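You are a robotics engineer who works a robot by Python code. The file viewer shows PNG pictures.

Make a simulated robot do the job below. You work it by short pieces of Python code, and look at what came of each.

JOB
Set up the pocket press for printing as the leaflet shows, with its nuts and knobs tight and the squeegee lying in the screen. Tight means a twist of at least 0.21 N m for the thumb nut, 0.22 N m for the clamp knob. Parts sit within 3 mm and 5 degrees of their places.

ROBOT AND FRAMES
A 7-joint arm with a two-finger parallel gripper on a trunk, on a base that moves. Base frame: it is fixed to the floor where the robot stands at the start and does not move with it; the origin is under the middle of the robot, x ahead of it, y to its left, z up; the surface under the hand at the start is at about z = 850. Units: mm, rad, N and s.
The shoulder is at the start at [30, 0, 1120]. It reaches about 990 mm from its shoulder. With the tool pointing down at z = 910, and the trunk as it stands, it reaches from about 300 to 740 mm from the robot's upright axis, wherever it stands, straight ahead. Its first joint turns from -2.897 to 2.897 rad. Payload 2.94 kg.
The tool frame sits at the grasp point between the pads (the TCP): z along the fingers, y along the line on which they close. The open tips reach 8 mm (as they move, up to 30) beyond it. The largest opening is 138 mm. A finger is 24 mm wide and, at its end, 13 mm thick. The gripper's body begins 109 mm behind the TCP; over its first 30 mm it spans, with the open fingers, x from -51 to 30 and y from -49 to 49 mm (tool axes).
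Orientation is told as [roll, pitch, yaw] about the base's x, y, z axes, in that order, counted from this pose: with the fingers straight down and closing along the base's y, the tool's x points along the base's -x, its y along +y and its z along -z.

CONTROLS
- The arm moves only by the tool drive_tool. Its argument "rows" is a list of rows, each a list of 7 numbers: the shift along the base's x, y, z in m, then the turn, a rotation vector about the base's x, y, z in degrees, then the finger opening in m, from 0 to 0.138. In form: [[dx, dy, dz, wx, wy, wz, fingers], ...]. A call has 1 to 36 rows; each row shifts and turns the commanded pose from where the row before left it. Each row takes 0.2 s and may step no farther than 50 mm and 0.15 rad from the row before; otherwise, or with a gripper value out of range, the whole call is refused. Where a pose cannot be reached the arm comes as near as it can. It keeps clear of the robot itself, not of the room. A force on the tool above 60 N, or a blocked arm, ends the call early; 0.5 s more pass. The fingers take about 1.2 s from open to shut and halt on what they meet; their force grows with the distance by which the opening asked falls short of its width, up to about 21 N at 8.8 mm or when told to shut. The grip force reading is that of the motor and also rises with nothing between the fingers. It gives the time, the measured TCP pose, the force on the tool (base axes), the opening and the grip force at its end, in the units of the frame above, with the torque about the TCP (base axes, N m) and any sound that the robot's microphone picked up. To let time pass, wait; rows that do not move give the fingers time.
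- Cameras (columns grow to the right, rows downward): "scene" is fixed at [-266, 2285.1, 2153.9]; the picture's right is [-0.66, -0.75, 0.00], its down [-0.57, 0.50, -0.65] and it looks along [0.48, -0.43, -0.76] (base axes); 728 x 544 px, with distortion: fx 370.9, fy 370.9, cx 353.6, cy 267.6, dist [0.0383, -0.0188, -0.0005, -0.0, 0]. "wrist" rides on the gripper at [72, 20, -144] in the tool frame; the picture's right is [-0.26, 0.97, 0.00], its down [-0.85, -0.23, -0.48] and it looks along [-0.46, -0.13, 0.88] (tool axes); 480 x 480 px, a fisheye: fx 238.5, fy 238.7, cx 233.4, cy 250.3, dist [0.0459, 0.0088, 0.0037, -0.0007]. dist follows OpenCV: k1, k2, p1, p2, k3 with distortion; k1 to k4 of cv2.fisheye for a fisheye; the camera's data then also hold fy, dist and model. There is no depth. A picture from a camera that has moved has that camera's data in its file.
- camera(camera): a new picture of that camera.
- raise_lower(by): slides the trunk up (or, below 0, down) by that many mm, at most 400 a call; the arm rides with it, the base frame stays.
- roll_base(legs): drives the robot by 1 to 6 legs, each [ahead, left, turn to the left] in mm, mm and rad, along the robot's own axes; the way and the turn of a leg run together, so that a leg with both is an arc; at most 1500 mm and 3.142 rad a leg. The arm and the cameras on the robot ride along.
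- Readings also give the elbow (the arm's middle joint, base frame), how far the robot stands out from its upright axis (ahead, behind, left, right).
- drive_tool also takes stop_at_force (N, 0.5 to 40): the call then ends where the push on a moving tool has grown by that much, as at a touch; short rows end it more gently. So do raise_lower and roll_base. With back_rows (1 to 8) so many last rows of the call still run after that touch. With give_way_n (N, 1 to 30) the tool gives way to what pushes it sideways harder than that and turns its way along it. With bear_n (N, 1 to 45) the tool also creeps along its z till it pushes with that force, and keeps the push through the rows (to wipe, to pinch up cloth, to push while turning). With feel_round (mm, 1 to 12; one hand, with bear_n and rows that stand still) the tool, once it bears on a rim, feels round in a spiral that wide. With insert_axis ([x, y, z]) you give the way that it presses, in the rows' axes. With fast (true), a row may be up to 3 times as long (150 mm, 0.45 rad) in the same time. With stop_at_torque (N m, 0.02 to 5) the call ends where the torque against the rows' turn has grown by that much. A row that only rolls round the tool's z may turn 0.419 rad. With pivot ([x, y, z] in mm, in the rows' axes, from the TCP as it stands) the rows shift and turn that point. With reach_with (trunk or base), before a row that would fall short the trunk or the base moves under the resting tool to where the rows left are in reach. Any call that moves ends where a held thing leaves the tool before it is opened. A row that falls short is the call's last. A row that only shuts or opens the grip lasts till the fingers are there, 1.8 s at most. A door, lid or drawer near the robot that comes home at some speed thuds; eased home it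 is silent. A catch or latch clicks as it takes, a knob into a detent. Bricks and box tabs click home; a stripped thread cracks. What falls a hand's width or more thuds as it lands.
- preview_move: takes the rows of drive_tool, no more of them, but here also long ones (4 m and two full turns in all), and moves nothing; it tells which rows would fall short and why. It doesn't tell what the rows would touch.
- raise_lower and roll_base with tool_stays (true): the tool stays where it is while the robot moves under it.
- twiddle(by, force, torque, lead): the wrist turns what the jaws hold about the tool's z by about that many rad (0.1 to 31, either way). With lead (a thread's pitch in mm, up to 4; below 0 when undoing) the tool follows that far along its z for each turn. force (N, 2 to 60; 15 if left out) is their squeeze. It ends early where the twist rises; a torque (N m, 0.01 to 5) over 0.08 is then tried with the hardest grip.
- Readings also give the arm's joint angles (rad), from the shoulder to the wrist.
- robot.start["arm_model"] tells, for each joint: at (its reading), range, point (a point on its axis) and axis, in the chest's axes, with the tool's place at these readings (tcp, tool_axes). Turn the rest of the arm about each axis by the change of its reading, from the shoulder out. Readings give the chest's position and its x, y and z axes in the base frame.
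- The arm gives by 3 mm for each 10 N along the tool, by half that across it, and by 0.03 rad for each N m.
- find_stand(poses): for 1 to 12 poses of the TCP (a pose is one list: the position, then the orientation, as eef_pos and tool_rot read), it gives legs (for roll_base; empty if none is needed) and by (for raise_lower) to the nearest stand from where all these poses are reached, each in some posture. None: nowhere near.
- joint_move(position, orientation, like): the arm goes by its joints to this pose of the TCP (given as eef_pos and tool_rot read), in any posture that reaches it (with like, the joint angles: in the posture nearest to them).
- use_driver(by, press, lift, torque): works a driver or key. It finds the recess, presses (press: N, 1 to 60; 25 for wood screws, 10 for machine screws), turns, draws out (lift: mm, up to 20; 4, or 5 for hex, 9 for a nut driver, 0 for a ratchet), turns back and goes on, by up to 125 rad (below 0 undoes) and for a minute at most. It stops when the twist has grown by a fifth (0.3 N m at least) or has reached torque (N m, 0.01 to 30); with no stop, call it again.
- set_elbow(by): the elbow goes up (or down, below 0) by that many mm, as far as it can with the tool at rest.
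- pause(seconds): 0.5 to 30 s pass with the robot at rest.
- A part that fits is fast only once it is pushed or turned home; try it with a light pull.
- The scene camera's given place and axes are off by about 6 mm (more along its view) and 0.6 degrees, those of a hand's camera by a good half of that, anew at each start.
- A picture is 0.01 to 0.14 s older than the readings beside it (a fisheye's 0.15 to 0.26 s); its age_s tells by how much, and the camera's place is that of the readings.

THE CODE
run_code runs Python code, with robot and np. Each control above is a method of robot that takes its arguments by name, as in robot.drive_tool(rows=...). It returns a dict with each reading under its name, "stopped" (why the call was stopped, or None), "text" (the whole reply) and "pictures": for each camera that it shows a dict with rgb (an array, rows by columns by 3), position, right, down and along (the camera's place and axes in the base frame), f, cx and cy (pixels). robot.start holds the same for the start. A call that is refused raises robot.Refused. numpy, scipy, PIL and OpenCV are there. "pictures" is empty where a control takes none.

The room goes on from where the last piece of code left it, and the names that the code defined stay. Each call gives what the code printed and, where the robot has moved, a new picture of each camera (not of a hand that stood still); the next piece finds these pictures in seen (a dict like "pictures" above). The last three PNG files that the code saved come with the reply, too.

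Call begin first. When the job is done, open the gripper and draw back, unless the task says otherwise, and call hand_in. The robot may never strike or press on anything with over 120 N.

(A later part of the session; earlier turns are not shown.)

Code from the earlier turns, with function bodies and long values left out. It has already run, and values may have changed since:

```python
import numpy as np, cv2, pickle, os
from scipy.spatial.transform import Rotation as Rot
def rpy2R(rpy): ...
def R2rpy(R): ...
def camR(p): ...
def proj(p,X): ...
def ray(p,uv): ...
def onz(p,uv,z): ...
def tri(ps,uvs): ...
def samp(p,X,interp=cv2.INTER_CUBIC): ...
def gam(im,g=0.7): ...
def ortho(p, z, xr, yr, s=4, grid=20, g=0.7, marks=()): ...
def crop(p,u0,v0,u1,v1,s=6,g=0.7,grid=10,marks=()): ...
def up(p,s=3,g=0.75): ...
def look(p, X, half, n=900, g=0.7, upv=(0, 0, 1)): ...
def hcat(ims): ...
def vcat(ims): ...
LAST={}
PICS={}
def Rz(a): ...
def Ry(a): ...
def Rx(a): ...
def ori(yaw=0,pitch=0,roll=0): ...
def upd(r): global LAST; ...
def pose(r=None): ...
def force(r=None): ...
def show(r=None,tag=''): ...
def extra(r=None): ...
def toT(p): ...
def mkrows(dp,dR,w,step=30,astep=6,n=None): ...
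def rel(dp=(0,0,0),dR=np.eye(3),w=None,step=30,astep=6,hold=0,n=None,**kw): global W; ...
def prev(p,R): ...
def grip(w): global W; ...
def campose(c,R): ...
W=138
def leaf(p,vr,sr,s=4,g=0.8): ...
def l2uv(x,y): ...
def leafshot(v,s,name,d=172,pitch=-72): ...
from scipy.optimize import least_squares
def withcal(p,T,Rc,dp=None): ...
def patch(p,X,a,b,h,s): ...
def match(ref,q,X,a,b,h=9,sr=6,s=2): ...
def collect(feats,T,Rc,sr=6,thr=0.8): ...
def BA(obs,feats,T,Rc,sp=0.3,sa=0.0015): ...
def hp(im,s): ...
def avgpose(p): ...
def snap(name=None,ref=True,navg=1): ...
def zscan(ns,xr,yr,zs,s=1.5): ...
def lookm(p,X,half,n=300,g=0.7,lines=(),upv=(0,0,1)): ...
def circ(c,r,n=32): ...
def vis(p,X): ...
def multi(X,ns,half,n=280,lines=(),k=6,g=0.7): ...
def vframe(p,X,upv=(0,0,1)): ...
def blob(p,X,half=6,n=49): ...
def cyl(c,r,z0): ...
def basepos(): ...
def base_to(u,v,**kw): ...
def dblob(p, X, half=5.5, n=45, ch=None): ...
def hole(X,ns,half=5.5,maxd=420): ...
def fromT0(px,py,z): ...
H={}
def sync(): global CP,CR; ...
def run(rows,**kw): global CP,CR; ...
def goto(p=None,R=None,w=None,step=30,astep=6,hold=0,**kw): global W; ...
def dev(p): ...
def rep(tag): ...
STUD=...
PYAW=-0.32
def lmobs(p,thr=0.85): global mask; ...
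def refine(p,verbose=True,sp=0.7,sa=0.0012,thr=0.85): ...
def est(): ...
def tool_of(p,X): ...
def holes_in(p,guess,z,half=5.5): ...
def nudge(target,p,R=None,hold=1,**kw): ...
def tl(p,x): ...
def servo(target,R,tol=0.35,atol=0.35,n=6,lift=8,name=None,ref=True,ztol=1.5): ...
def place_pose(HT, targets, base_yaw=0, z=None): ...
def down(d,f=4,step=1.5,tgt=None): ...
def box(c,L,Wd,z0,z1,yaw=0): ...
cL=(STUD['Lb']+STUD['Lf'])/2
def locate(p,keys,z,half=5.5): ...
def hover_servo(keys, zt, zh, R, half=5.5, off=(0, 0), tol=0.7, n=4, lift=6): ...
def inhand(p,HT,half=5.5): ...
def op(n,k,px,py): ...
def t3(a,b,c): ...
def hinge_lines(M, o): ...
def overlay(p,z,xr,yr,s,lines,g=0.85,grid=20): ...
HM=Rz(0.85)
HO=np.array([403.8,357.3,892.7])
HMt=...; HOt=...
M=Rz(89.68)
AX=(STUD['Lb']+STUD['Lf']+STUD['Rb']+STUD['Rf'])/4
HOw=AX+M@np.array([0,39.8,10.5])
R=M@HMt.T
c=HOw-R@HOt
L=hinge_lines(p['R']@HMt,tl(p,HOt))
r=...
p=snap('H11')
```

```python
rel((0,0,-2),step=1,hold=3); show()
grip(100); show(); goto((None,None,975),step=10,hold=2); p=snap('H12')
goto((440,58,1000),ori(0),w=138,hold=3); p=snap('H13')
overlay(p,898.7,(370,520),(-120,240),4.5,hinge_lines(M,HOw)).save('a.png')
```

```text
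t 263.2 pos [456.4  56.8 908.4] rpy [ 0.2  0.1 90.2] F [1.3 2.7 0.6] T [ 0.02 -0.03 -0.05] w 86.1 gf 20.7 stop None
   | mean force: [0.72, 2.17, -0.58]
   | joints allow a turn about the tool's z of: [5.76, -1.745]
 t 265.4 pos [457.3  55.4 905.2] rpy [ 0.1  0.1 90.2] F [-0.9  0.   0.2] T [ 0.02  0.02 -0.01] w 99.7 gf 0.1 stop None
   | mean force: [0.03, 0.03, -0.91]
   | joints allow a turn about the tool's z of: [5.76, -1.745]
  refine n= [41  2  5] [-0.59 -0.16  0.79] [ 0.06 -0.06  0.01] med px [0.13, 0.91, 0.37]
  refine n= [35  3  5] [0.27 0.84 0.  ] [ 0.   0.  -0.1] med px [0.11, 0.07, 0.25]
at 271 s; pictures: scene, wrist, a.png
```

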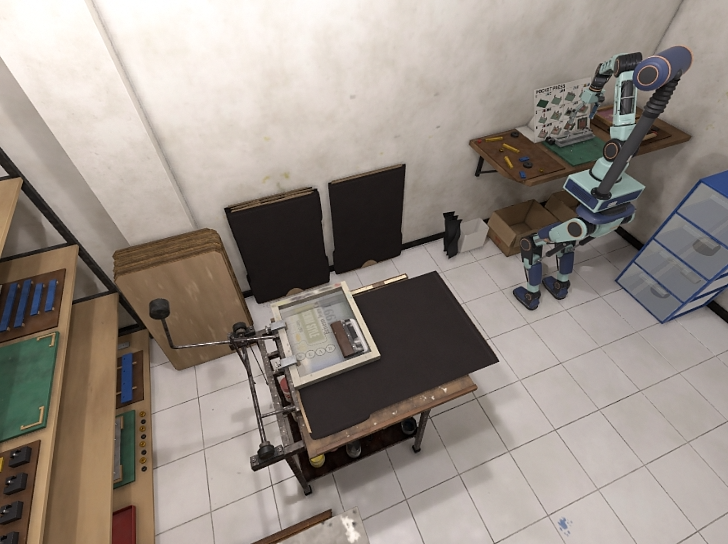

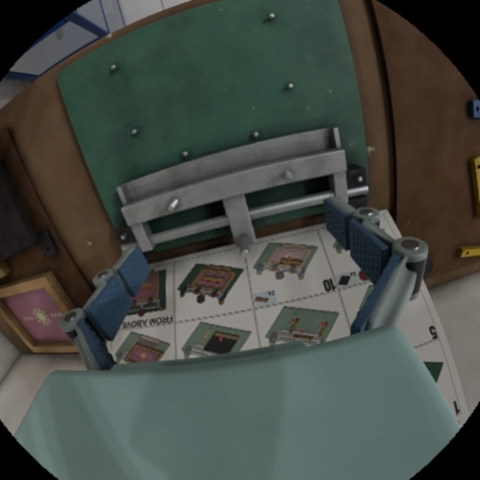

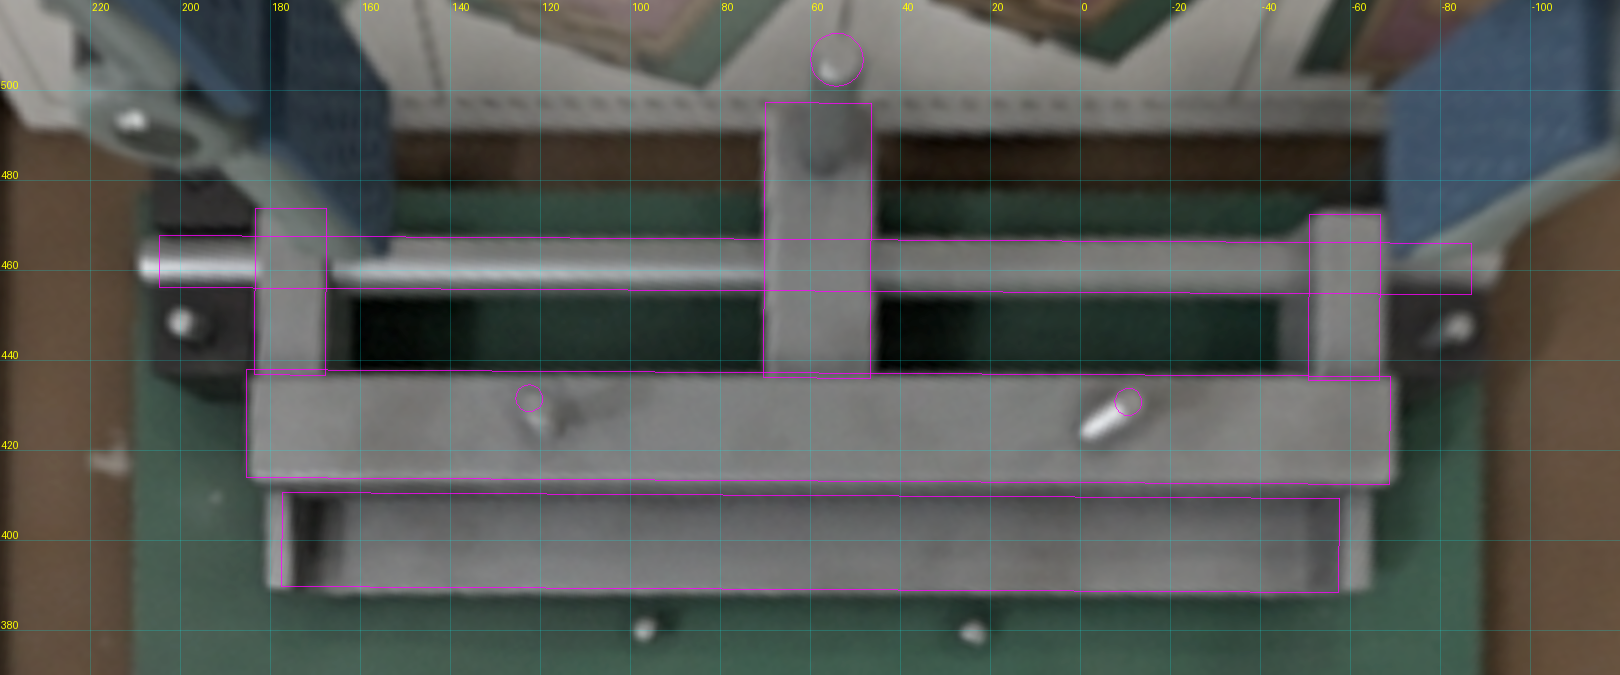

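```python
def cblob(p,X,half=5.5,n=45):
    # centroid of what differs in colour from the ring round it, on the level plane through X
    t=np.linspace(-half,half,n); U,V=np.meshgrid(t,t); X=np.asarray(X,float).copy(); rr=np.hypot(U,V)
    for it in range(5):
        im=samp(p,X+np.stack([U,V,0*U],-1)).astype(float)
        bg=np.median(im[(rr>half*.85)&(rr<half)],0); d=np.linalg.norm(im-bg,axis=-1); mx=np.percentile(d[rr<half*.5],40)
        w=np.clip(d-0.35*mx,0,0.3*mx)*(rr<half)
        if w.sum()==0: break
        X[:2]+=[(w*U).sum()/w.sum(),(w*V).sum()/w.sum()]
    return proj(p,X)
dblob0=dblob; dblob=cblob
goto((400,300,1010),ori(60),w=32); goto((384.4,443,960),ori(90.4)); goto((None,None,915),step=10,hold=2)
p,h=hover_servo(['capA1','capA2'],870,912,ori(90.4))
c=p['tcp']; ortho(p,870,(c[0]-60,c[0]+60),(c[1]-60,c[1]+60),s=7,grid=10,marks=[(*x[:2],3.3) for x in h]).save('a.png')
```

```text
hover 0 err [-0.05  0.81 -1.98] c [385.06 443.56 870.  ] yaw 89.79955731000946
  hover 1 err [-0.26 -1.96  1.21] c [384.76 441.59 870.  ] yaw 89.78445618190038
  hover 2 err [-0.17  1.28  0.74] c [384.37 442.14 870.  ] yaw 89.9339093227849
  hover 3 err [ 0.69  0.69 -0.43] c [384.49 443.12 870.  ] yaw 90.00565536941919
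  hover 4 err [-0.42 -0.32  0.  ] c [384.93 442.01 870.  ] yaw 90.03677983786977
at 282 s; pictures: scene, wrist, a.png
```

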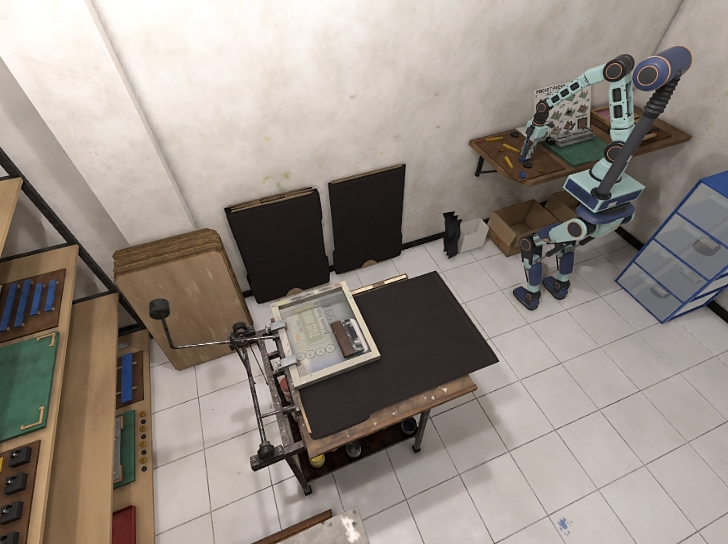

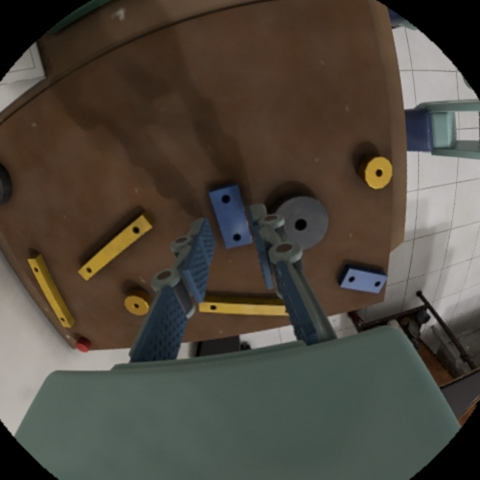

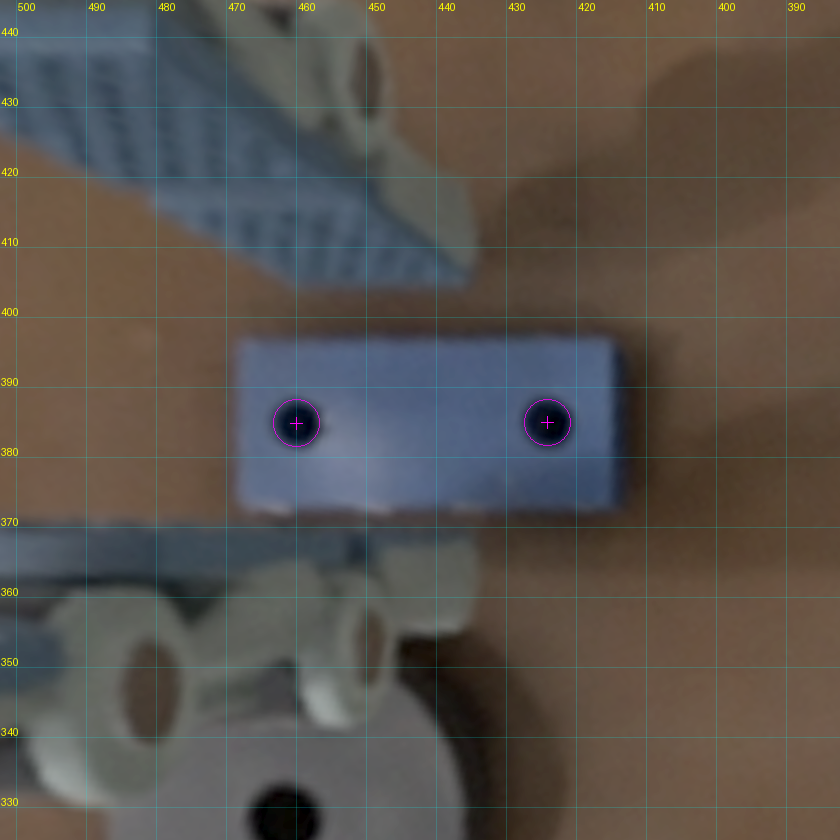

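```python
r=rel((0,0,892.6-p['tcp'][2]),step=4,stop_at_force=4); show()
assert not r['stopped']
grip(12); show(); p=est(); h,c,yaw=locate(p,['capA1','capA2'],870); HT=[tool_of(p,x) for x in h]; print(HT,p['tcp'])
rel((0,0,15),step=5); goto((None,None,1000),step=20,hold=1); show(); p=est(); HT=inhand(p,HT); print(HT)
zb=HT[0][2]+10
c,R=place_pose(HT,[STUD['Lb'],STUD['Lf']],0,918+4+zb); print(c,np.degrees(R2rpy(R)))
goto((c[0],c[1],1000),R); goto(c,R,step=10,hold=2); show()
p=servo(c,R,tol=0.55,name='K1'); print(inhand(p,HT))
```

```text
t 283.6 pos [386.5 442.2 892.8] rpy [-0.2  0.  90.2] F [ 0.8 -0.5  0. ] T [-0.03  0.01  0.  ] w 31.5 gf 0.1 stop None
   | joints allow a turn about the tool's z of: [5.236, -2.618]
 t 284.4 pos [386.4 442.3 892.9] rpy [ 0.2 -0.3 90.3] F [-0.5 -0.4 -0.2] T [-0.04 -0.01  0.01] w 24.1 gf 20.6 stop None
   | mean force: [0.11, -0.16, -0.07]
   | joints allow a turn about the tool's z of: [5.236, -2.618]
[array([-17.88,   0.18,  22.86]), array([18.14,  0.81, 22.71])] [386.52 441.71 892.79]
 t 286.9 pos [384.4 442.5 996.7] rpy [ 0.2 -0.1 90.5] F [ 0.  -0.3 -0.5] T [-0.02  0.    0.  ] w 24.1 gf 20.6 stop None
   | joints allow a turn about the tool's z of: [5.236, -1.92]
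[array([-18.27,   0.08,  22.86]), array([18.37,  0.92, 22.71])]
[465.76 197.65 954.86] [0.   0.   0.99]
 t 291.9 pos [467.  196.1 951.9] rpy [-0.4  0.   1. ] F [-0.2 -0.8 -0.3] T [ 0.02 -0.    0.03] w 24.1 gf 21.1 stop None
   | mean force: [0.19, -0.42, -0.02]
   | joints allow a turn about the tool's z of: [4.014, -3.665]
  refine n= [30  4  4] [-0.23  1.63 -0.11] [0.02 0.01 0.02] med px [0.09, 0.07, 0.46]
  servo 0 err [-0.7   0.04  2.88] ang [ 0.39  0.06 -0.11]
  servo 1 err [ 0.72 -0.3  -1.39] ang [-0.26 -0.22 -0.1 ]
  servo 2 err [ 1.49  0.43 -1.12] ang [-0.11  0.22  0.42]
  servo 3 err [-1.07 -0.66  0.02] ang [ 0.34  0.08 -0.12]
  servo 4 err [-0.37 -0.92  1.49] ang [-0.29 -0.22 -0.09]
  servo 5 err [-0.68  0.92 -1.34] ang [-0.1   0.18 -0.1 ]
  servo 6 err [-0.23  0.99  0.74] ang [-0.12  0.18 -0.09]
[array([-17.13,   0.43,  22.86]), array([18.19,  0.58, 22.71])]
at 300 s; pictures: scene, wrist
```

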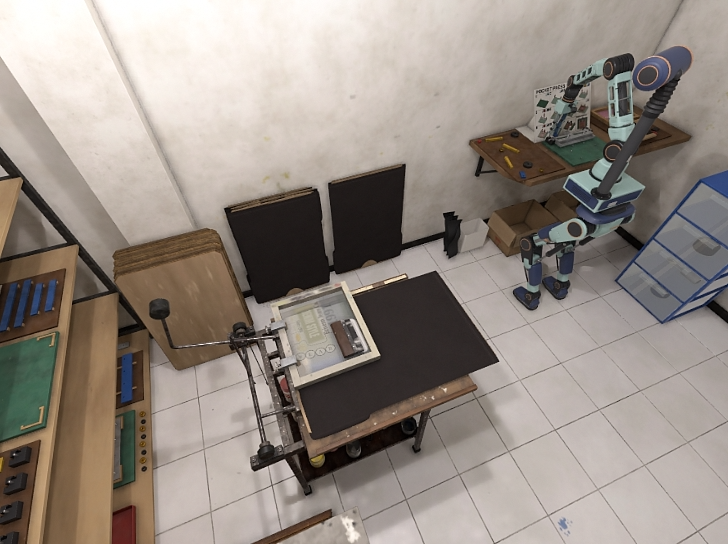

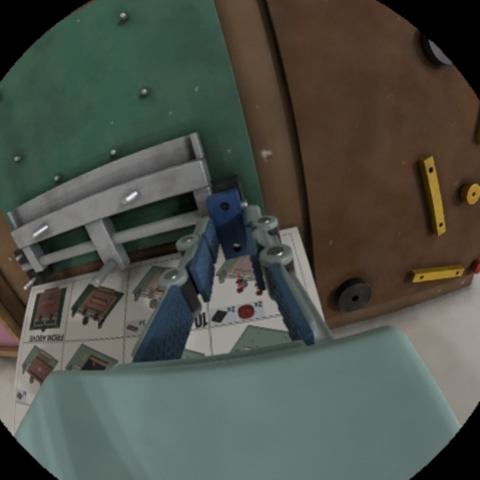

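```python
Z=lambda n=1:[[0,0,0,0,0,0,W/1000]]*n
def servo(target,R,tol=0.5,atol=0.45,n=12,lift=6,name=None,ref=True,ztol=2.0,pt=(0,0,0)):
    # pt: tool-frame point whose level error counts
    target=np.asarray(target,float); bs=[]; pt=np.asarray(pt,float); log=[]
    for it in range(n+1):
        p=snap(ref=False)
        if ref: p=refine(p,verbose=(it==0))
        if name: PICS[name]=p
        e=target+R@pt-tl(p,pt); dR=R@p['R'].T; a=Rot.from_matrix(dR).as_rotvec(degrees=True)
        log.append('%.1f,%.1f'%tuple(e[:2]))
        if (np.linalg.norm(e[:2])<tol*(1+0.04*it) and abs(e[2])<ztol and np.abs(a).max()<atol) or it==n: break
        bs.append(np.r_[p['tcp']-CP,Rot.from_matrix(p['R']@CR.T).as_rotvec()])
        b=np.mean(bs[1:] if len(bs)>2 else bs,0)
        d=target-b[:3]-CP; dR=Rot.from_rotvec(-b[3:]).as_matrix()@R@CR.T
        run(mkrows(d+(0,0,lift),dR,W,n=1)+Z()+mkrows(np.array([0,0,-lift]),np.eye(3),W,n=2)+Z(2))
    print('  servo',' | '.join(log),' final',e,'ang',a)
    return p
HT=[np.array([-17.88,0.18,22.8]),np.array([18.14,0.75,22.8])]
c,R=place_pose(HT,[STUD['Lb'],STUD['Lf']],0,918+4+zb); print(c,np.degrees(R2rpy(R)))
p=servo(c,R,name='K1',pt=HT[0]+(0,0,10))
r,p=down(11,tgt=c)
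if not r['stopped']: r,p=down(13,tgt=c)
if not r['stopped']: r,p=down(10,f=6,step=1.2,tgt=c)
print('expected seat',894+zb)
```

```text
[465.83 197.69 954.86] [0.   0.   0.59]
  refine n= [30  4  4] [0.4  0.8  0.05] [-0.   -0.02  0.  ] med px [0.1, 0.05, 0.29]
  servo -0.3,0.8 | 0.6,-0.3 | 0.5,-0.0  final [ 0.47 -0.03  0.1 ] ang [0.34 0.04 0.  ]
down 11 -> tcp [466.07 197.41 944.86] lat err [-0.24  0.28] F [-0.7   1.34  0.6 ]  []
down 13 -> tcp [465.34 197.87 931.32] lat err [ 0.5  -0.19] F [-0.11 -0.57  0.7 ]  []
down 10 -> tcp [465.26 198.61 927.69] lat err [ 0.58 -0.92] F [0.66 0.24 0.  ] STOP []
expected seat 926.8635532656872
at 308 s; pictures: scene, wrist
```

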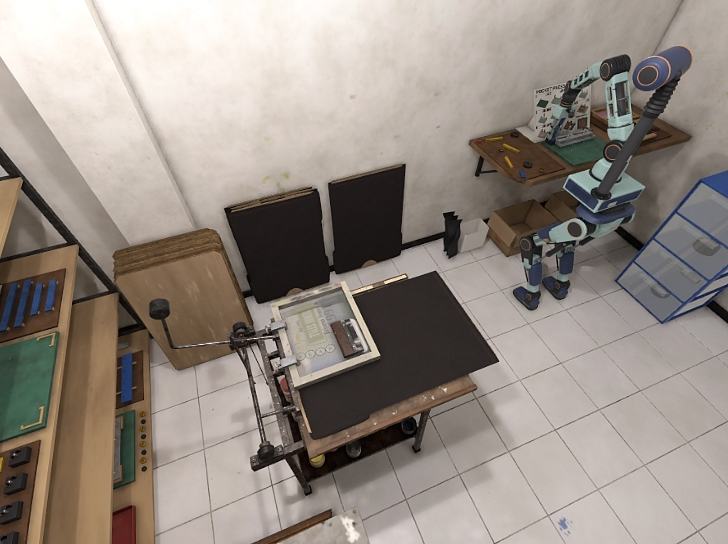

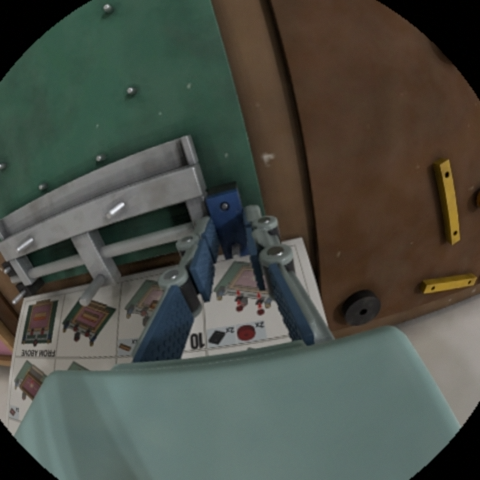

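```python
grip(36); goto((None,None,965),step=10,hold=2); p=snap('K2')
lookm(p,(cL[0],cL[1],900),45,700,lines=box(cL,54,24,894,904,PYAW)).save('a.png')
goto((None,None,1000)); goto((264.3,544.8,970),ori(-26.9),w=36); goto((None,None,915),step=10,hold=2)
p,h=hover_servo(['capB1','capB2'],870,912,ori(-26.9),tol=1.0,n=3)
r=rel((0,0,892.6-p['tcp'][2]),step=4,stop_at_force=4); show()
assert not r['stopped']
grip(12); show(); p=est(); h,c,yaw=locate(p,['capB1','capB2'],870); HT=[tool_of(p,x) for x in h]; print(HT,p['tcp'])
c=p['tcp']; ortho(p,870,(c[0]-50,c[0]+50),(c[1]-50,c[1]+50),s=7,grid=10,marks=[(*x[:2],3.3) for x in h]).save('b.png')
rel((0,0,15),step=5); goto((None,None,1000),step=20,hold=1); show(); p=est(); print(inhand(p,HT))
```

```text
refine n= [34  4  5] [-0.39  0.14  0.24] [0.03 0.03 0.1 ] med px [0.1, 0.06, 0.31]
  hover 0 err [-0.76 -0.32 -3.05] c [262.76 545.78 870.  ] yaw -26.82275361295265
 t 317.8 pos [263.3 543.3 894. ] rpy [  0.3   0.3 -26.9] F [-0.4  1.   0.6] T [-0.01  0.02 -0.01] w 36.0 gf 0.0 stop None
   | joints allow a turn about the tool's z of: [2.793, -5.236]
 t 318.6 pos [263.3 543.3 894. ] rpy [  0.3   0.3 -26.9] F [0.5 0.7 0.4] T [-0.    0.01  0.01] w 24.2 gf 20.7 stop None
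   | mean force: [0.11, 0.1, 0.18]
   | joints allow a turn about the tool's z of: [2.793, -5.236]
[array([-19.04,  -0.09,  23.17]), array([17.12,  0.46, 23.35])] [262.86 543.7  893.26]
 t 321.7 pos [262.2 541.4 999.3] rpy [  0.2   0.5 -26.6] F [0.7 0.7 0.5] T [ 0.02  0.02 -0.02] w 24.2 gf 20.6 stop None
   | joints allow a turn about the tool's z of: [0.0, -4.189]
[array([-18.87,  -0.09,  23.17]), array([17.24,  0.44, 23.35])]
at 322 s; pictures: scene, wrist, a.png, b.png
```

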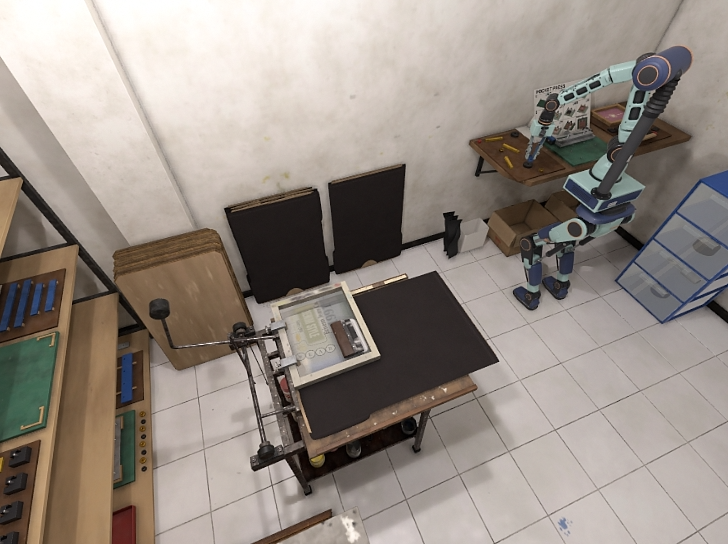

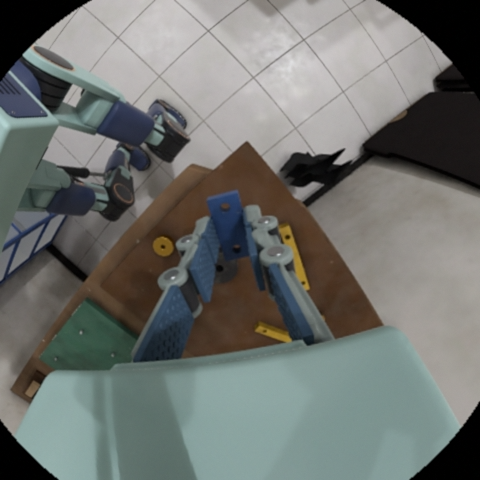

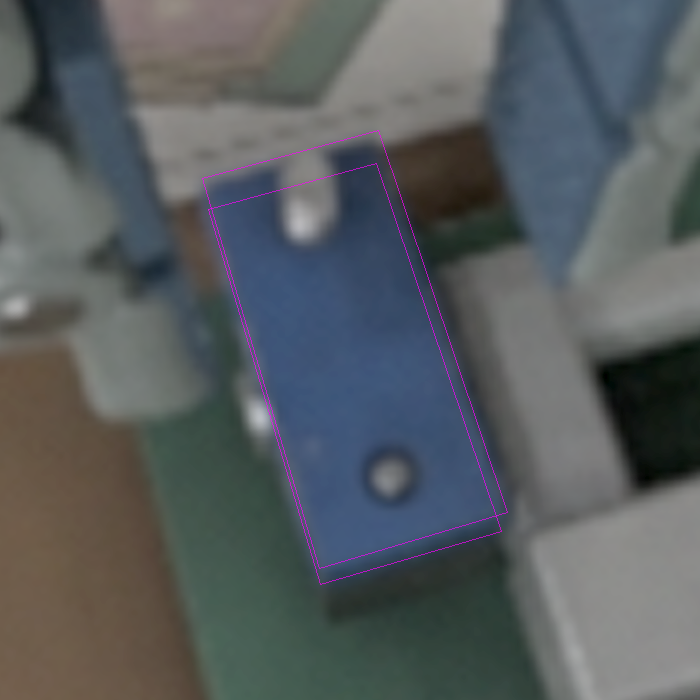

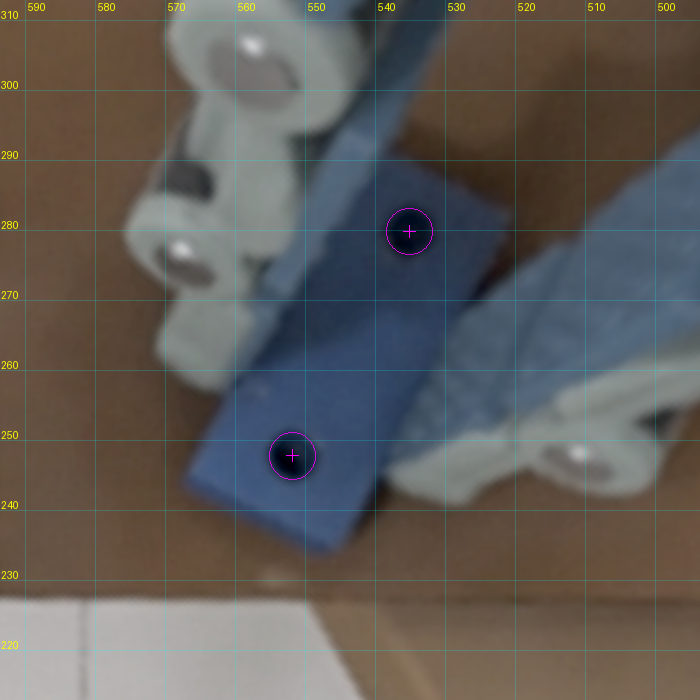

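```python
print(LAST['joint angles'],LAST['elbow'])
zb=HT[0][2]+10
c,R=place_pose(HT,[STUD['Rb'],STUD['Rf']],0,918+4+zb); print(c,np.degrees(R2rpy(R)))
goto((420,400,1010),R); show(); goto((c[0],c[1],1010),R); goto(c,R,step=10,hold=2); show(); print(LAST['joint angles'])
p=servo(c,R,name='K3',pt=HT[0]+(0,0,10)); print(inhand(p,HT))
r,p=down(11,tgt=c)
if not r['stopped']: r,p=down(13,tgt=c)
if not r['stopped']: r,p=down(10,f=6,step=1.2,tgt=c)
print('expected seat',894+zb)
```

```text
[-0.759, 0.117, -0.045, 2.168, 0.016, 0.857, 1.171] [164.8, 316.6, 1472.1]
[463.14 -82.46 955.17] [0.   0.   0.47]
 t 324.0 pos [ 418.3  397.3 1008.7] rpy [0.  0.2 0.6] F [-0.4 -0.  -1.2] T [ 0.05 -0.01 -0.04] w 24.2 gf 20.8 stop None
   | joints allow a turn about the tool's z of: [3.665, -3.316]
 t 329.5 pos [461.6 -82.7 953.1] rpy [0.  0.2 0.6] F [ 0.  -0.6 -0.3] T [ 0.03 -0.01  0.01] w 24.2 gf 21.0 stop None
   | mean force: [0.23, 0.28, -0.23]
   | joints allow a turn about the tool's z of: [4.189, -2.618]
[0.525, 0.803, -0.276, 1.243, 0.218, 1.127, -0.826]
  refine n= [32  1  3] [-0.04  0.19  0.02] [ 0.04  0.05 -0.01] med px [0.11, 0.09, 0.31]
  servo 1.9,0.1 | -1.5,-0.0 | -1.0,-0.2 | 0.8,1.1 | -0.4,0.5 | -0.3,0.7 | -0.6,-0.2 | 1.1,0.3 | -0.4,-0.3  final [-0.4  -0.3   0.48] ang [ 0.08  0.18 -0.23]
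[array([-18.74,   0.47,  23.17]), array([16.92,  0.65, 23.35])]
down 11 -> tcp [463.56 -82.92 945.31] lat err [-0.42  0.45] F [-0.35  0.09 -0.7 ]  []
down 13 -> tcp [462.92 -82.84 933.21] lat err [0.22 0.37] F [ 0.3  -0.53 -0.3 ]  []
down 10 -> tcp [463.27 -81.94 928.06] lat err [-0.12 -0.52] F [ 0.8  -0.45  0.8 ] STOP []
expected seat 927.1679349948794
at 346 s; pictures: scene, wrist
```

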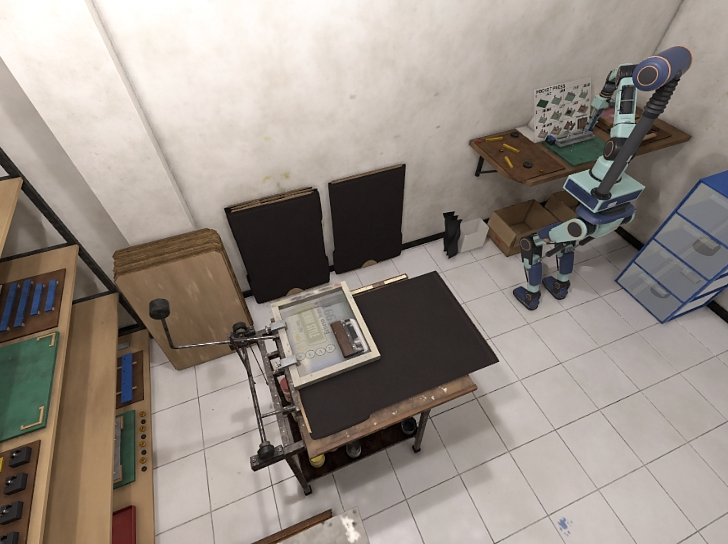

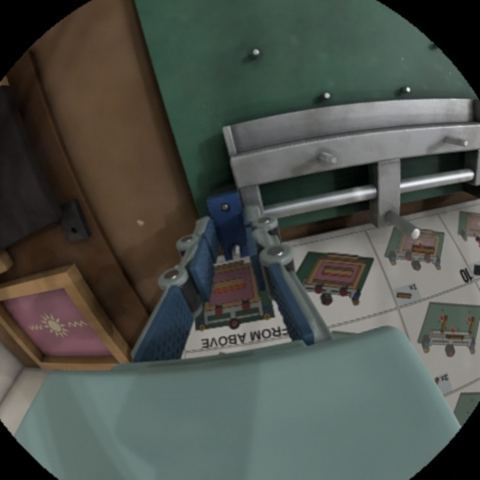

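```python
grip(36); goto((None,None,965),step=10,hold=2); p=snap('K4')
cR=(STUD['Rb']+STUD['Rf'])/2
lookm(p,(cR[0],cR[1],900),45,600,lines=box(cR,54,24,894,904,PYAW)).save('a.png')
goto((None,None,1010)); goto((440,450,1000),ori(0),w=60); goto((470,500,940),ori(0,-30),hold=3); snap('N0',ref=False); goto((509,509.4,930),ori(0),w=42,hold=3); snap('N1',ref=False)
NN=['N0','N1','H0','H2','H3','T3','T7','H5']
vcat([multi(H[k]-(0,0,8),NN,24,n=330,k=5,lines=[circ(H[k],14),circ(H[k]-(0,0,16),14)]) for k in('nutA','nutB')]).save('b.png')
```

```text
refine n= [35  2  3] [ 0.99 -0.04 -0.7 ] [-0.09  0.02  0.03] med px [0.09, 0.12, 0.29]
at 356 s; pictures: scene, wrist, a.png, b.png
```

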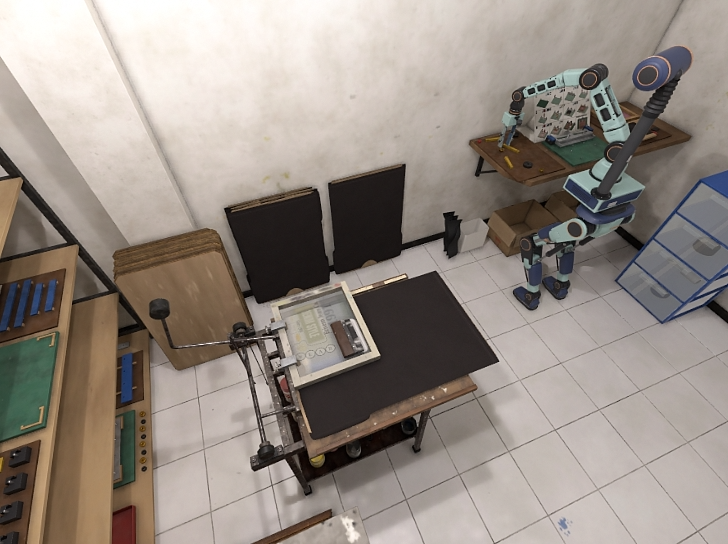

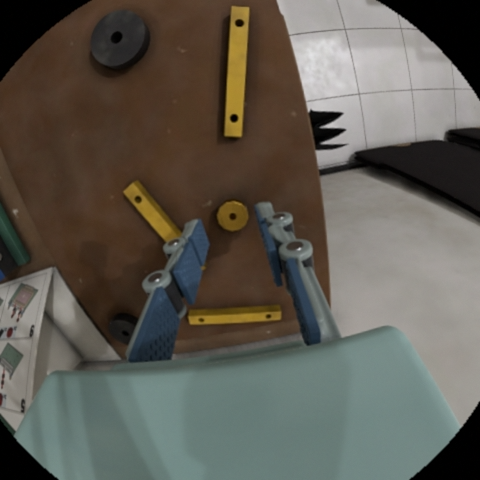

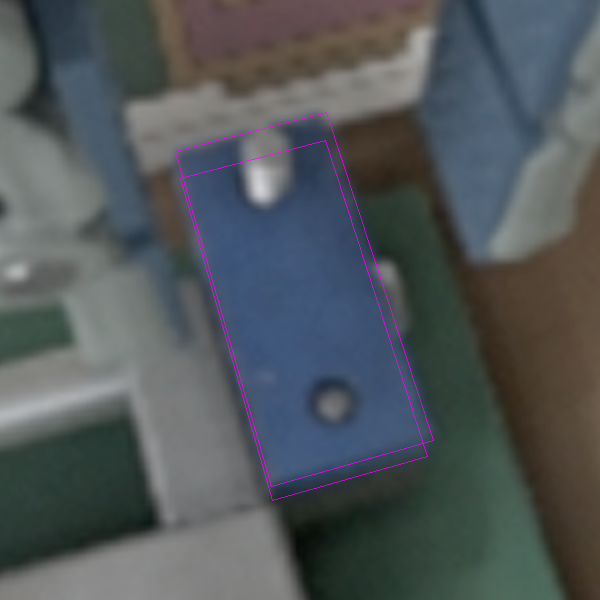

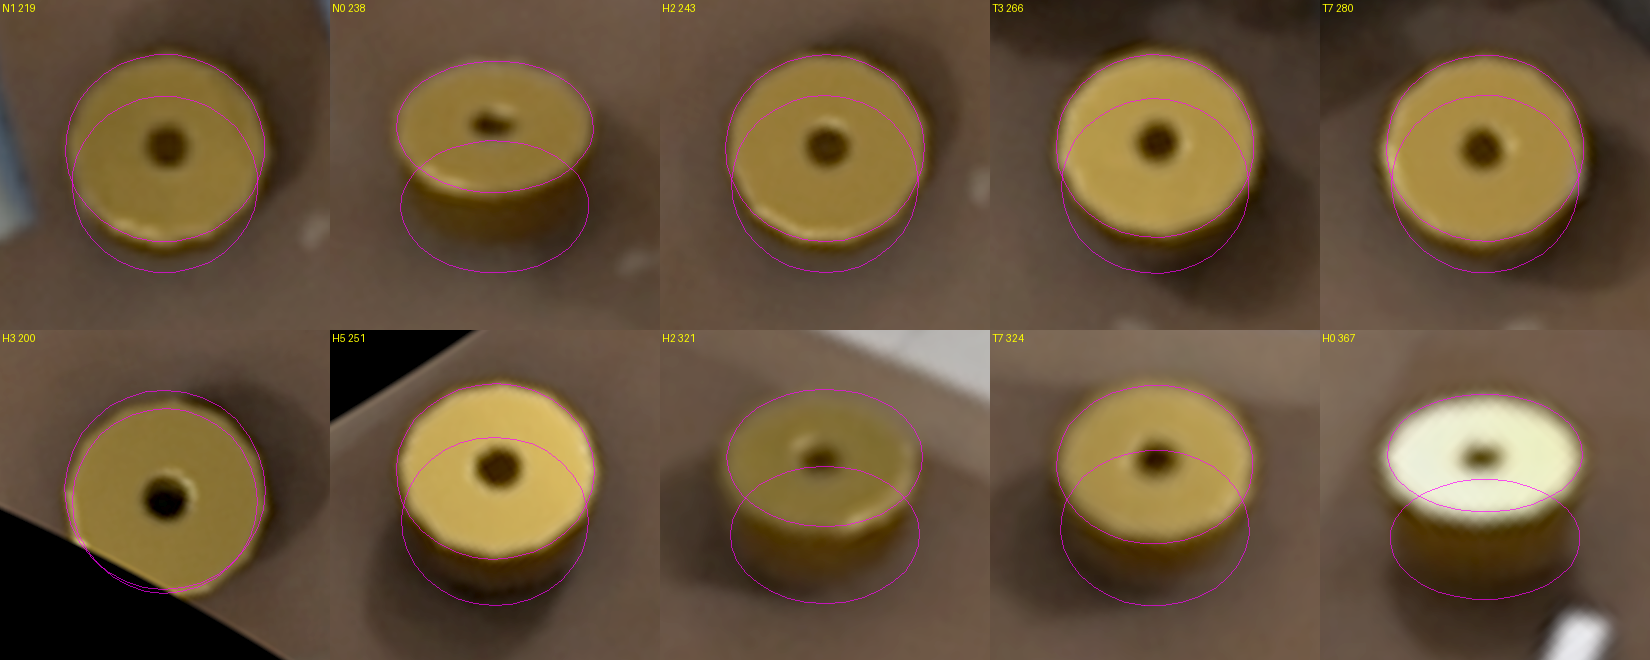

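```python
def circfit(p,X,r,score,z=None,dr=3.5,skip=None):
    # fit the outline of a level disc; score(rgb)-> high inside
    X=np.array(X,float); th=np.linspace(0,2*np.pi,48,endpoint=False)
    for it in range(3):
        rs=np.linspace(r-dr,r+dr,43); P=X+np.stack([np.cos(th)[:,None]*rs,np.sin(th)[:,None]*rs,0*th[:,None]*rs],-1)
        s=score(samp(p,P).astype(float)); g=-np.gradient(cv2.GaussianBlur(s,(7,1),1.5),axis=1); k=g[:,3:-3].argmax(1)+3
        pts=X[:2]+np.stack([np.cos(th),np.sin(th)],1)*rs[k][:,None]
        sol=least_squares(lambda x:np.linalg.norm(pts-x[:2],axis=1)-x[2],[X[0],X[1],r],loss='cauchy',f_scale=0.3); X[:2]=sol.x[:2]
    return X,sol.x[2]
def center_on(key,zt,zh,R,half=5.5,tol=0.4,n=10,lift=5,finder=None):
    bs=[]; log=[]; g=H[key]
    for it in range(n+1):
        p=est(); c=finder(p) if finder else onz(p,dblob(p,(g[0],g[1],zt),half),zt)
        e=np.array([c[0],c[1],zh])-p['tcp']; et=p['R'].T@e; log.append('%.1f,%.1f,%.1f'%tuple(et))
        if (abs(et[0])<tol and abs(et[1])<1.2 and abs(e[2])<1.3) or it==n: break
        bs.append(CP+e); t=np.mean(bs[1:] if len(bs)>2 else bs,0)
        run(mkrows(t-CP+(0,0,lift),R@p['R'].T if it==0 else np.eye(3),W,n=1)+Z()+mkrows(np.array([0,0,-lift]),np.eye(3),W,n=2)+Z(2))
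    print('  centre',' | '.join(log)); return p,c
dblob=dblob0
p=PICS['N1']; c=onz(p,dblob(p,H['nutA']),875.9); print(c,circfit(p,c,14,lambda im:im[...,0]+im[...,1]-2*im[...,2]))
r=nudge((c[0],c[1],895),p,step=5,stop_at_force=4); assert not r['stopped']
p,c=center_on('nutA',875.9,894,ori(0))
grip(15); show(); p=snap('N2',ref=False); c=onz(p,dblob(p,H['nutA']),875.9); NT=tool_of(p,c); print(NT)
ortho(p,875.9,(c[0]-30,c[0]+30),(c[1]-30,c[1]+30),s=10,grid=10,marks=[(*c[:2],14),(*c[:2],3)]).save('a.png')
```

```text
[508.84 509.2  875.9 ] (array([508.5 , 509.29, 875.9 ]), np.float64(13.763522327459265))
  centre 0.4,0.2,2.6 | -0.5,-0.2,-1.4 | -1.3,-0.5,-0.8 | 0.1,0.1,0.1
 t 362.7 pos [509.9 508.9 893.2] rpy [-0.  -0.2  0.1] F [-0.2  0.  -0.1] T [ 0.01 -0.03  0.02] w 27.6 gf 21.1 stop None
   | mean force: [0.08, 0.0, 0.09]
   | joints allow a turn about the tool's z of: [3.316, -4.014]
[ 0.3   0.16 18.11]
at 363 s; pictures: scene, wrist, a.png
```

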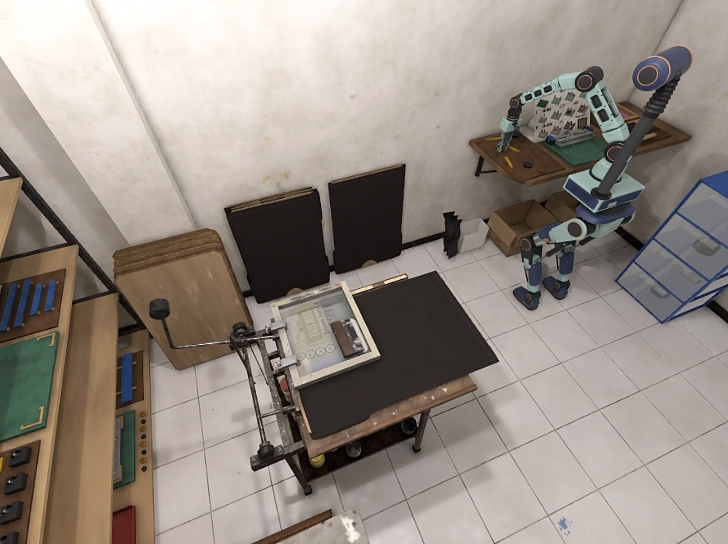

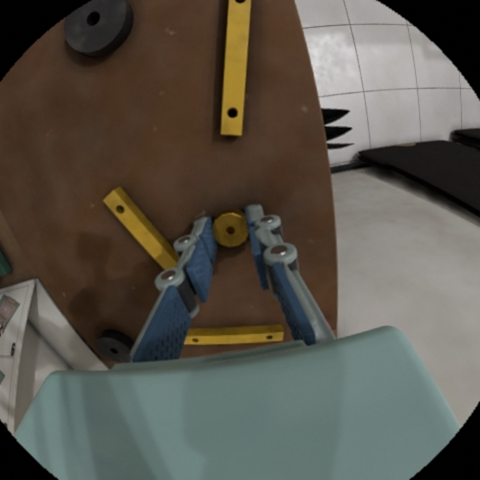

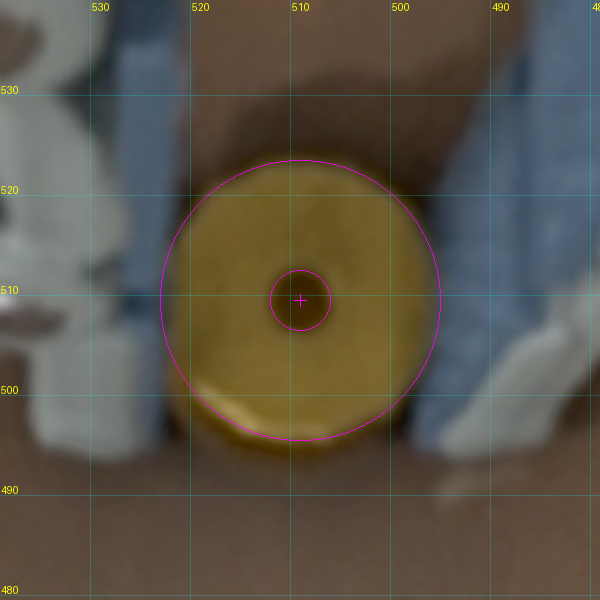

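```python
rel((0,0,15),step=5); goto((None,None,1000),step=20,hold=1); p=est(); print(inhand(p,[NT]))
zb=NT[2]+16
c,R=place_pose([NT],[STUD['Lb']],90,918+4+zb); print(c)
goto((c[0]-20,c[1]+40,1005),R); goto(c+(0,0,15),R); goto(c,R,step=8,hold=2); show()
p=servo(c,R,tol=0.45,name='N3',pt=NT+(0,0,16)); print(inhand(p,[NT]))
r,p=down(12,f=3,step=1,tgt=c); print('nut bottom',p['tcp'][2]-zb); show()
```

```text
[array([ 0.29,  0.04, 18.11])]
[483.86 198.35 956.11]
 t 370.6 pos [481.7 195.8 951.7] rpy [ 0.1  0.4 89.4] F [-1.   0.4 -0.3] T [ 0.01  0.01 -0.02] w 27.6 gf 20.6 stop None
   | mean force: [-0.03, -0.65, -0.5]
   | joints allow a turn about the tool's z of: [5.585, -2.094]
  refine n= [32  5  3] [-0.76  0.69  0.38] [ 0.04 -0.1   0.03] med px [0.15, 0.18, 0.11]
  servo 3.3,2.0 | -0.7,-1.2 | -0.5,0.7 | -0.5,1.2 | -0.1,0.3  final [-0.13  0.25 -0.45] ang [ 0.26 -0.09 -0.05]
[array([ 0.15,  0.18, 18.11])]
down 12 -> tcp [484.76 198.33 944.34] lat err [-0.9   0.02] F [-1.32 -0.48  0.3 ]  []
nut bottom 910.2299108939801
 t 378.9 pos [483.9 198.2 943.5] rpy [ 0.2  0.3 90. ] F [-1.3 -0.5  0.3] T [-0.    0.03 -0.02] w 27.6 gf 20.8 stop None
   | joints allow a turn about the tool's z of: [5.585, -2.094]
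at 379 s; pictures: scene, wrist
```

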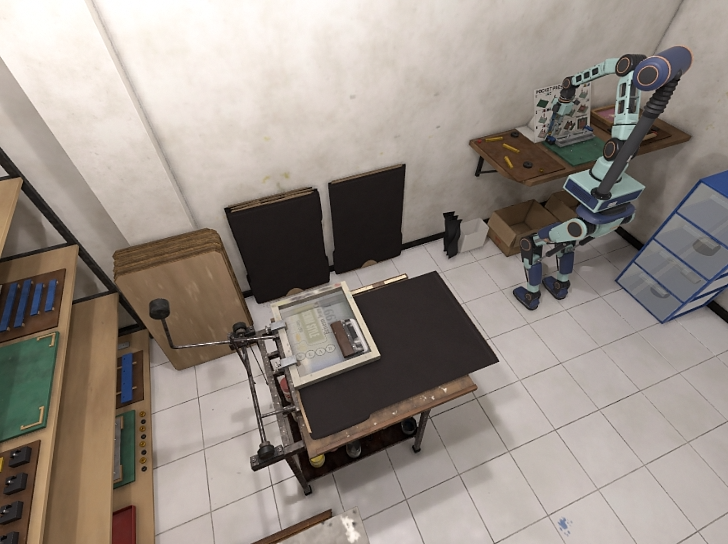

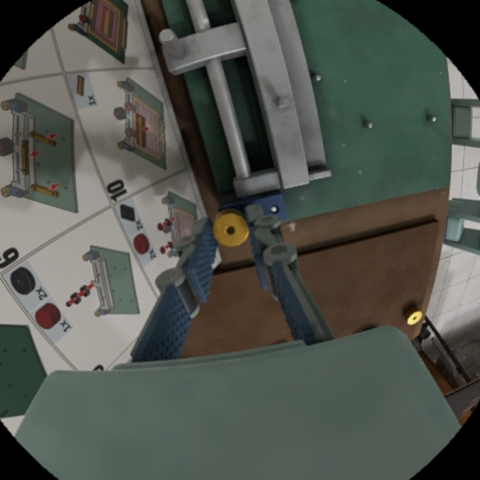

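```python
r,p=down(8,f=3.5,step=0.8,tgt=c); print('nut bottom',p['tcp'][2]-zb); show(); print(inhand(p,[NT]))
lookm(p,tl(p,NT),40,600).save('a.png')
```

```text
down 8 -> tcp [484.27 198.28 942.58] lat err [-0.41  0.07] F [-3.18  0.55  0.  ] STOP []
nut bottom 908.4668167335894
 t 380.2 pos [485.3 198.2 942.2] rpy [ 0.3  0.3 90. ] F [-3.2  0.5  0. ] T [-0.01  0.06  0.  ] w 27.6 gf 21.0 stop stopped in row 4: the force on the tool changed by as much as was asked; the commanded pose now lies on the row's line, as far along as the tool got
   | joints allow a turn about the tool's z of: [5.585, -2.094]
   | stopped in row 4: the force on the tool changed by as much as was asked; the commanded pose now lies on the row's line, as far along as the tool got
[array([ 0.34,  0.48, 18.11])]
at 380 s; pictures: scene, wrist, a.png
```

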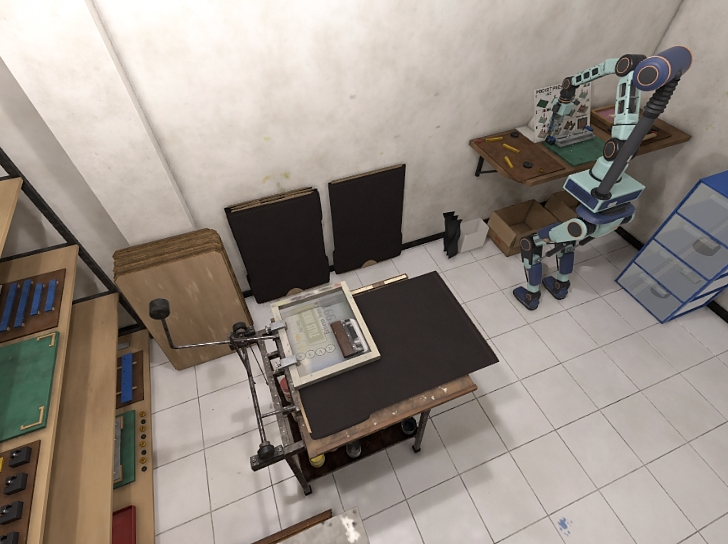

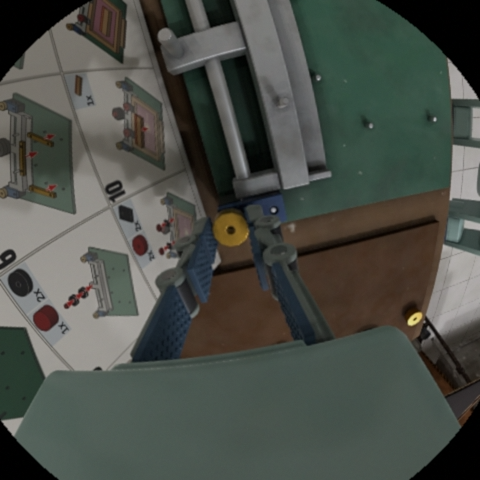

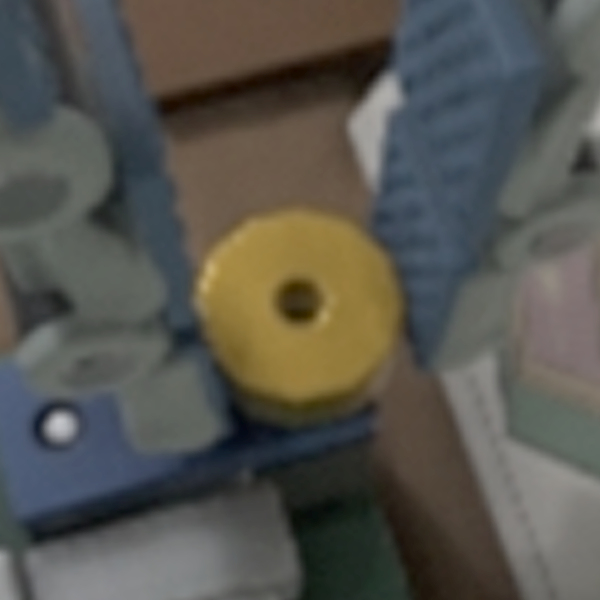

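```python
rel((-0.8,0,0),hold=2); show()
r,p=down(6,f=6,step=0.8,tgt=c); print('nut bottom',p['tcp'][2]-zb); show(); print(inhand(p,[NT]))
```

```text
t 380.9 pos [485.2 198.3 942.2] rpy [ 0.2  0.3 90. ] F [-1.2 -0.  -1.4] T [-0.02  0.1  -0.02] w 27.6 gf 20.9 stop None
   | mean force: [-0.87, 0.2, -0.21]
   | joints allow a turn about the tool's z of: [5.585, -2.094]
down 6 -> tcp [484.15 198.29 942.58] lat err [-0.29  0.06] F [-0.31  0.85 -0.3 ] STOP []
nut bottom 908.4688396362525
 t 382.5 pos [485.2 198.3 942.2] rpy [ 0.1  0.2 90. ] F [-0.3  0.8 -0.3] T [-0.04  0.05 -0.06] w 27.6 gf 20.5 stop stopped in row 5: the force on the tool changed by as much as was asked; the commanded pose now lies on the row's line, as far along as the tool got
   | joints allow a turn about the tool's z of: [5.585, -2.094]
   | stopped in row 5: the force on the tool changed by as much as was asked; the commanded pose now lies on the row's line, as far along as the tool got
[array([ 0.34,  0.4 , 18.11])]
at 382 s; pictures: scene, wrist
```

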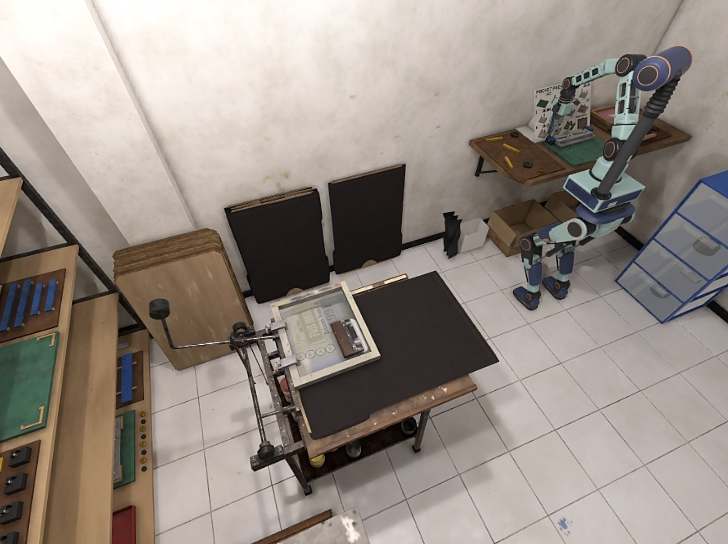

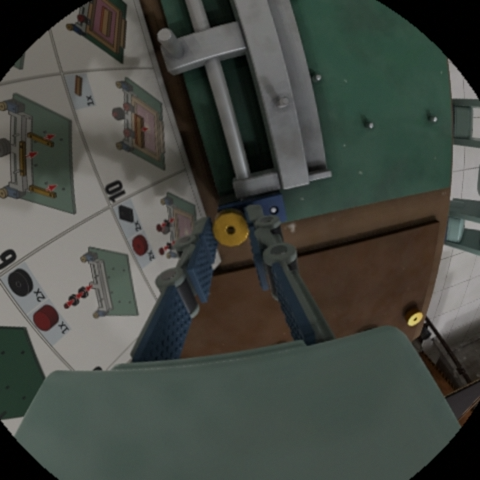

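```python
rows=mkrows(np.zeros(3),Rz(-90),W,n=10)*2
r=upd(robot.drive_tool(rows=rows,bear_n=3,stop_at_torque=0.15)); sync(); show()
p=snap('N4'); print(p['tcp'],'nut bottom',p['tcp'][2]-zb,inhand(p,[NT]),LAST['joint angles'])
```

```text
t 386.9 pos [484.3 198.6 941.3] rpy [  0.1   0.2 -89.8] F [0.9 3.2 3.1] T [0.02 0.01 0.04] w 26.1 gf 20.6 stop None
   | joints allow a turn about the tool's z of: [2.443, -5.236]
  refine n= [24  4  1] [ 0.49 -0.15 -0.31] [-0.23  0.04  1.04] med px [0.2, 0.26, 0.65]
[484.08 198.68 941.4 ] nut bottom 907.2887806085166 [array([-0.16, -0.09, 18.11])] [-0.159, 0.586, -0.49, 1.731, 0.34, 0.908, 1.096]
at 387 s; pictures: scene, wrist
```

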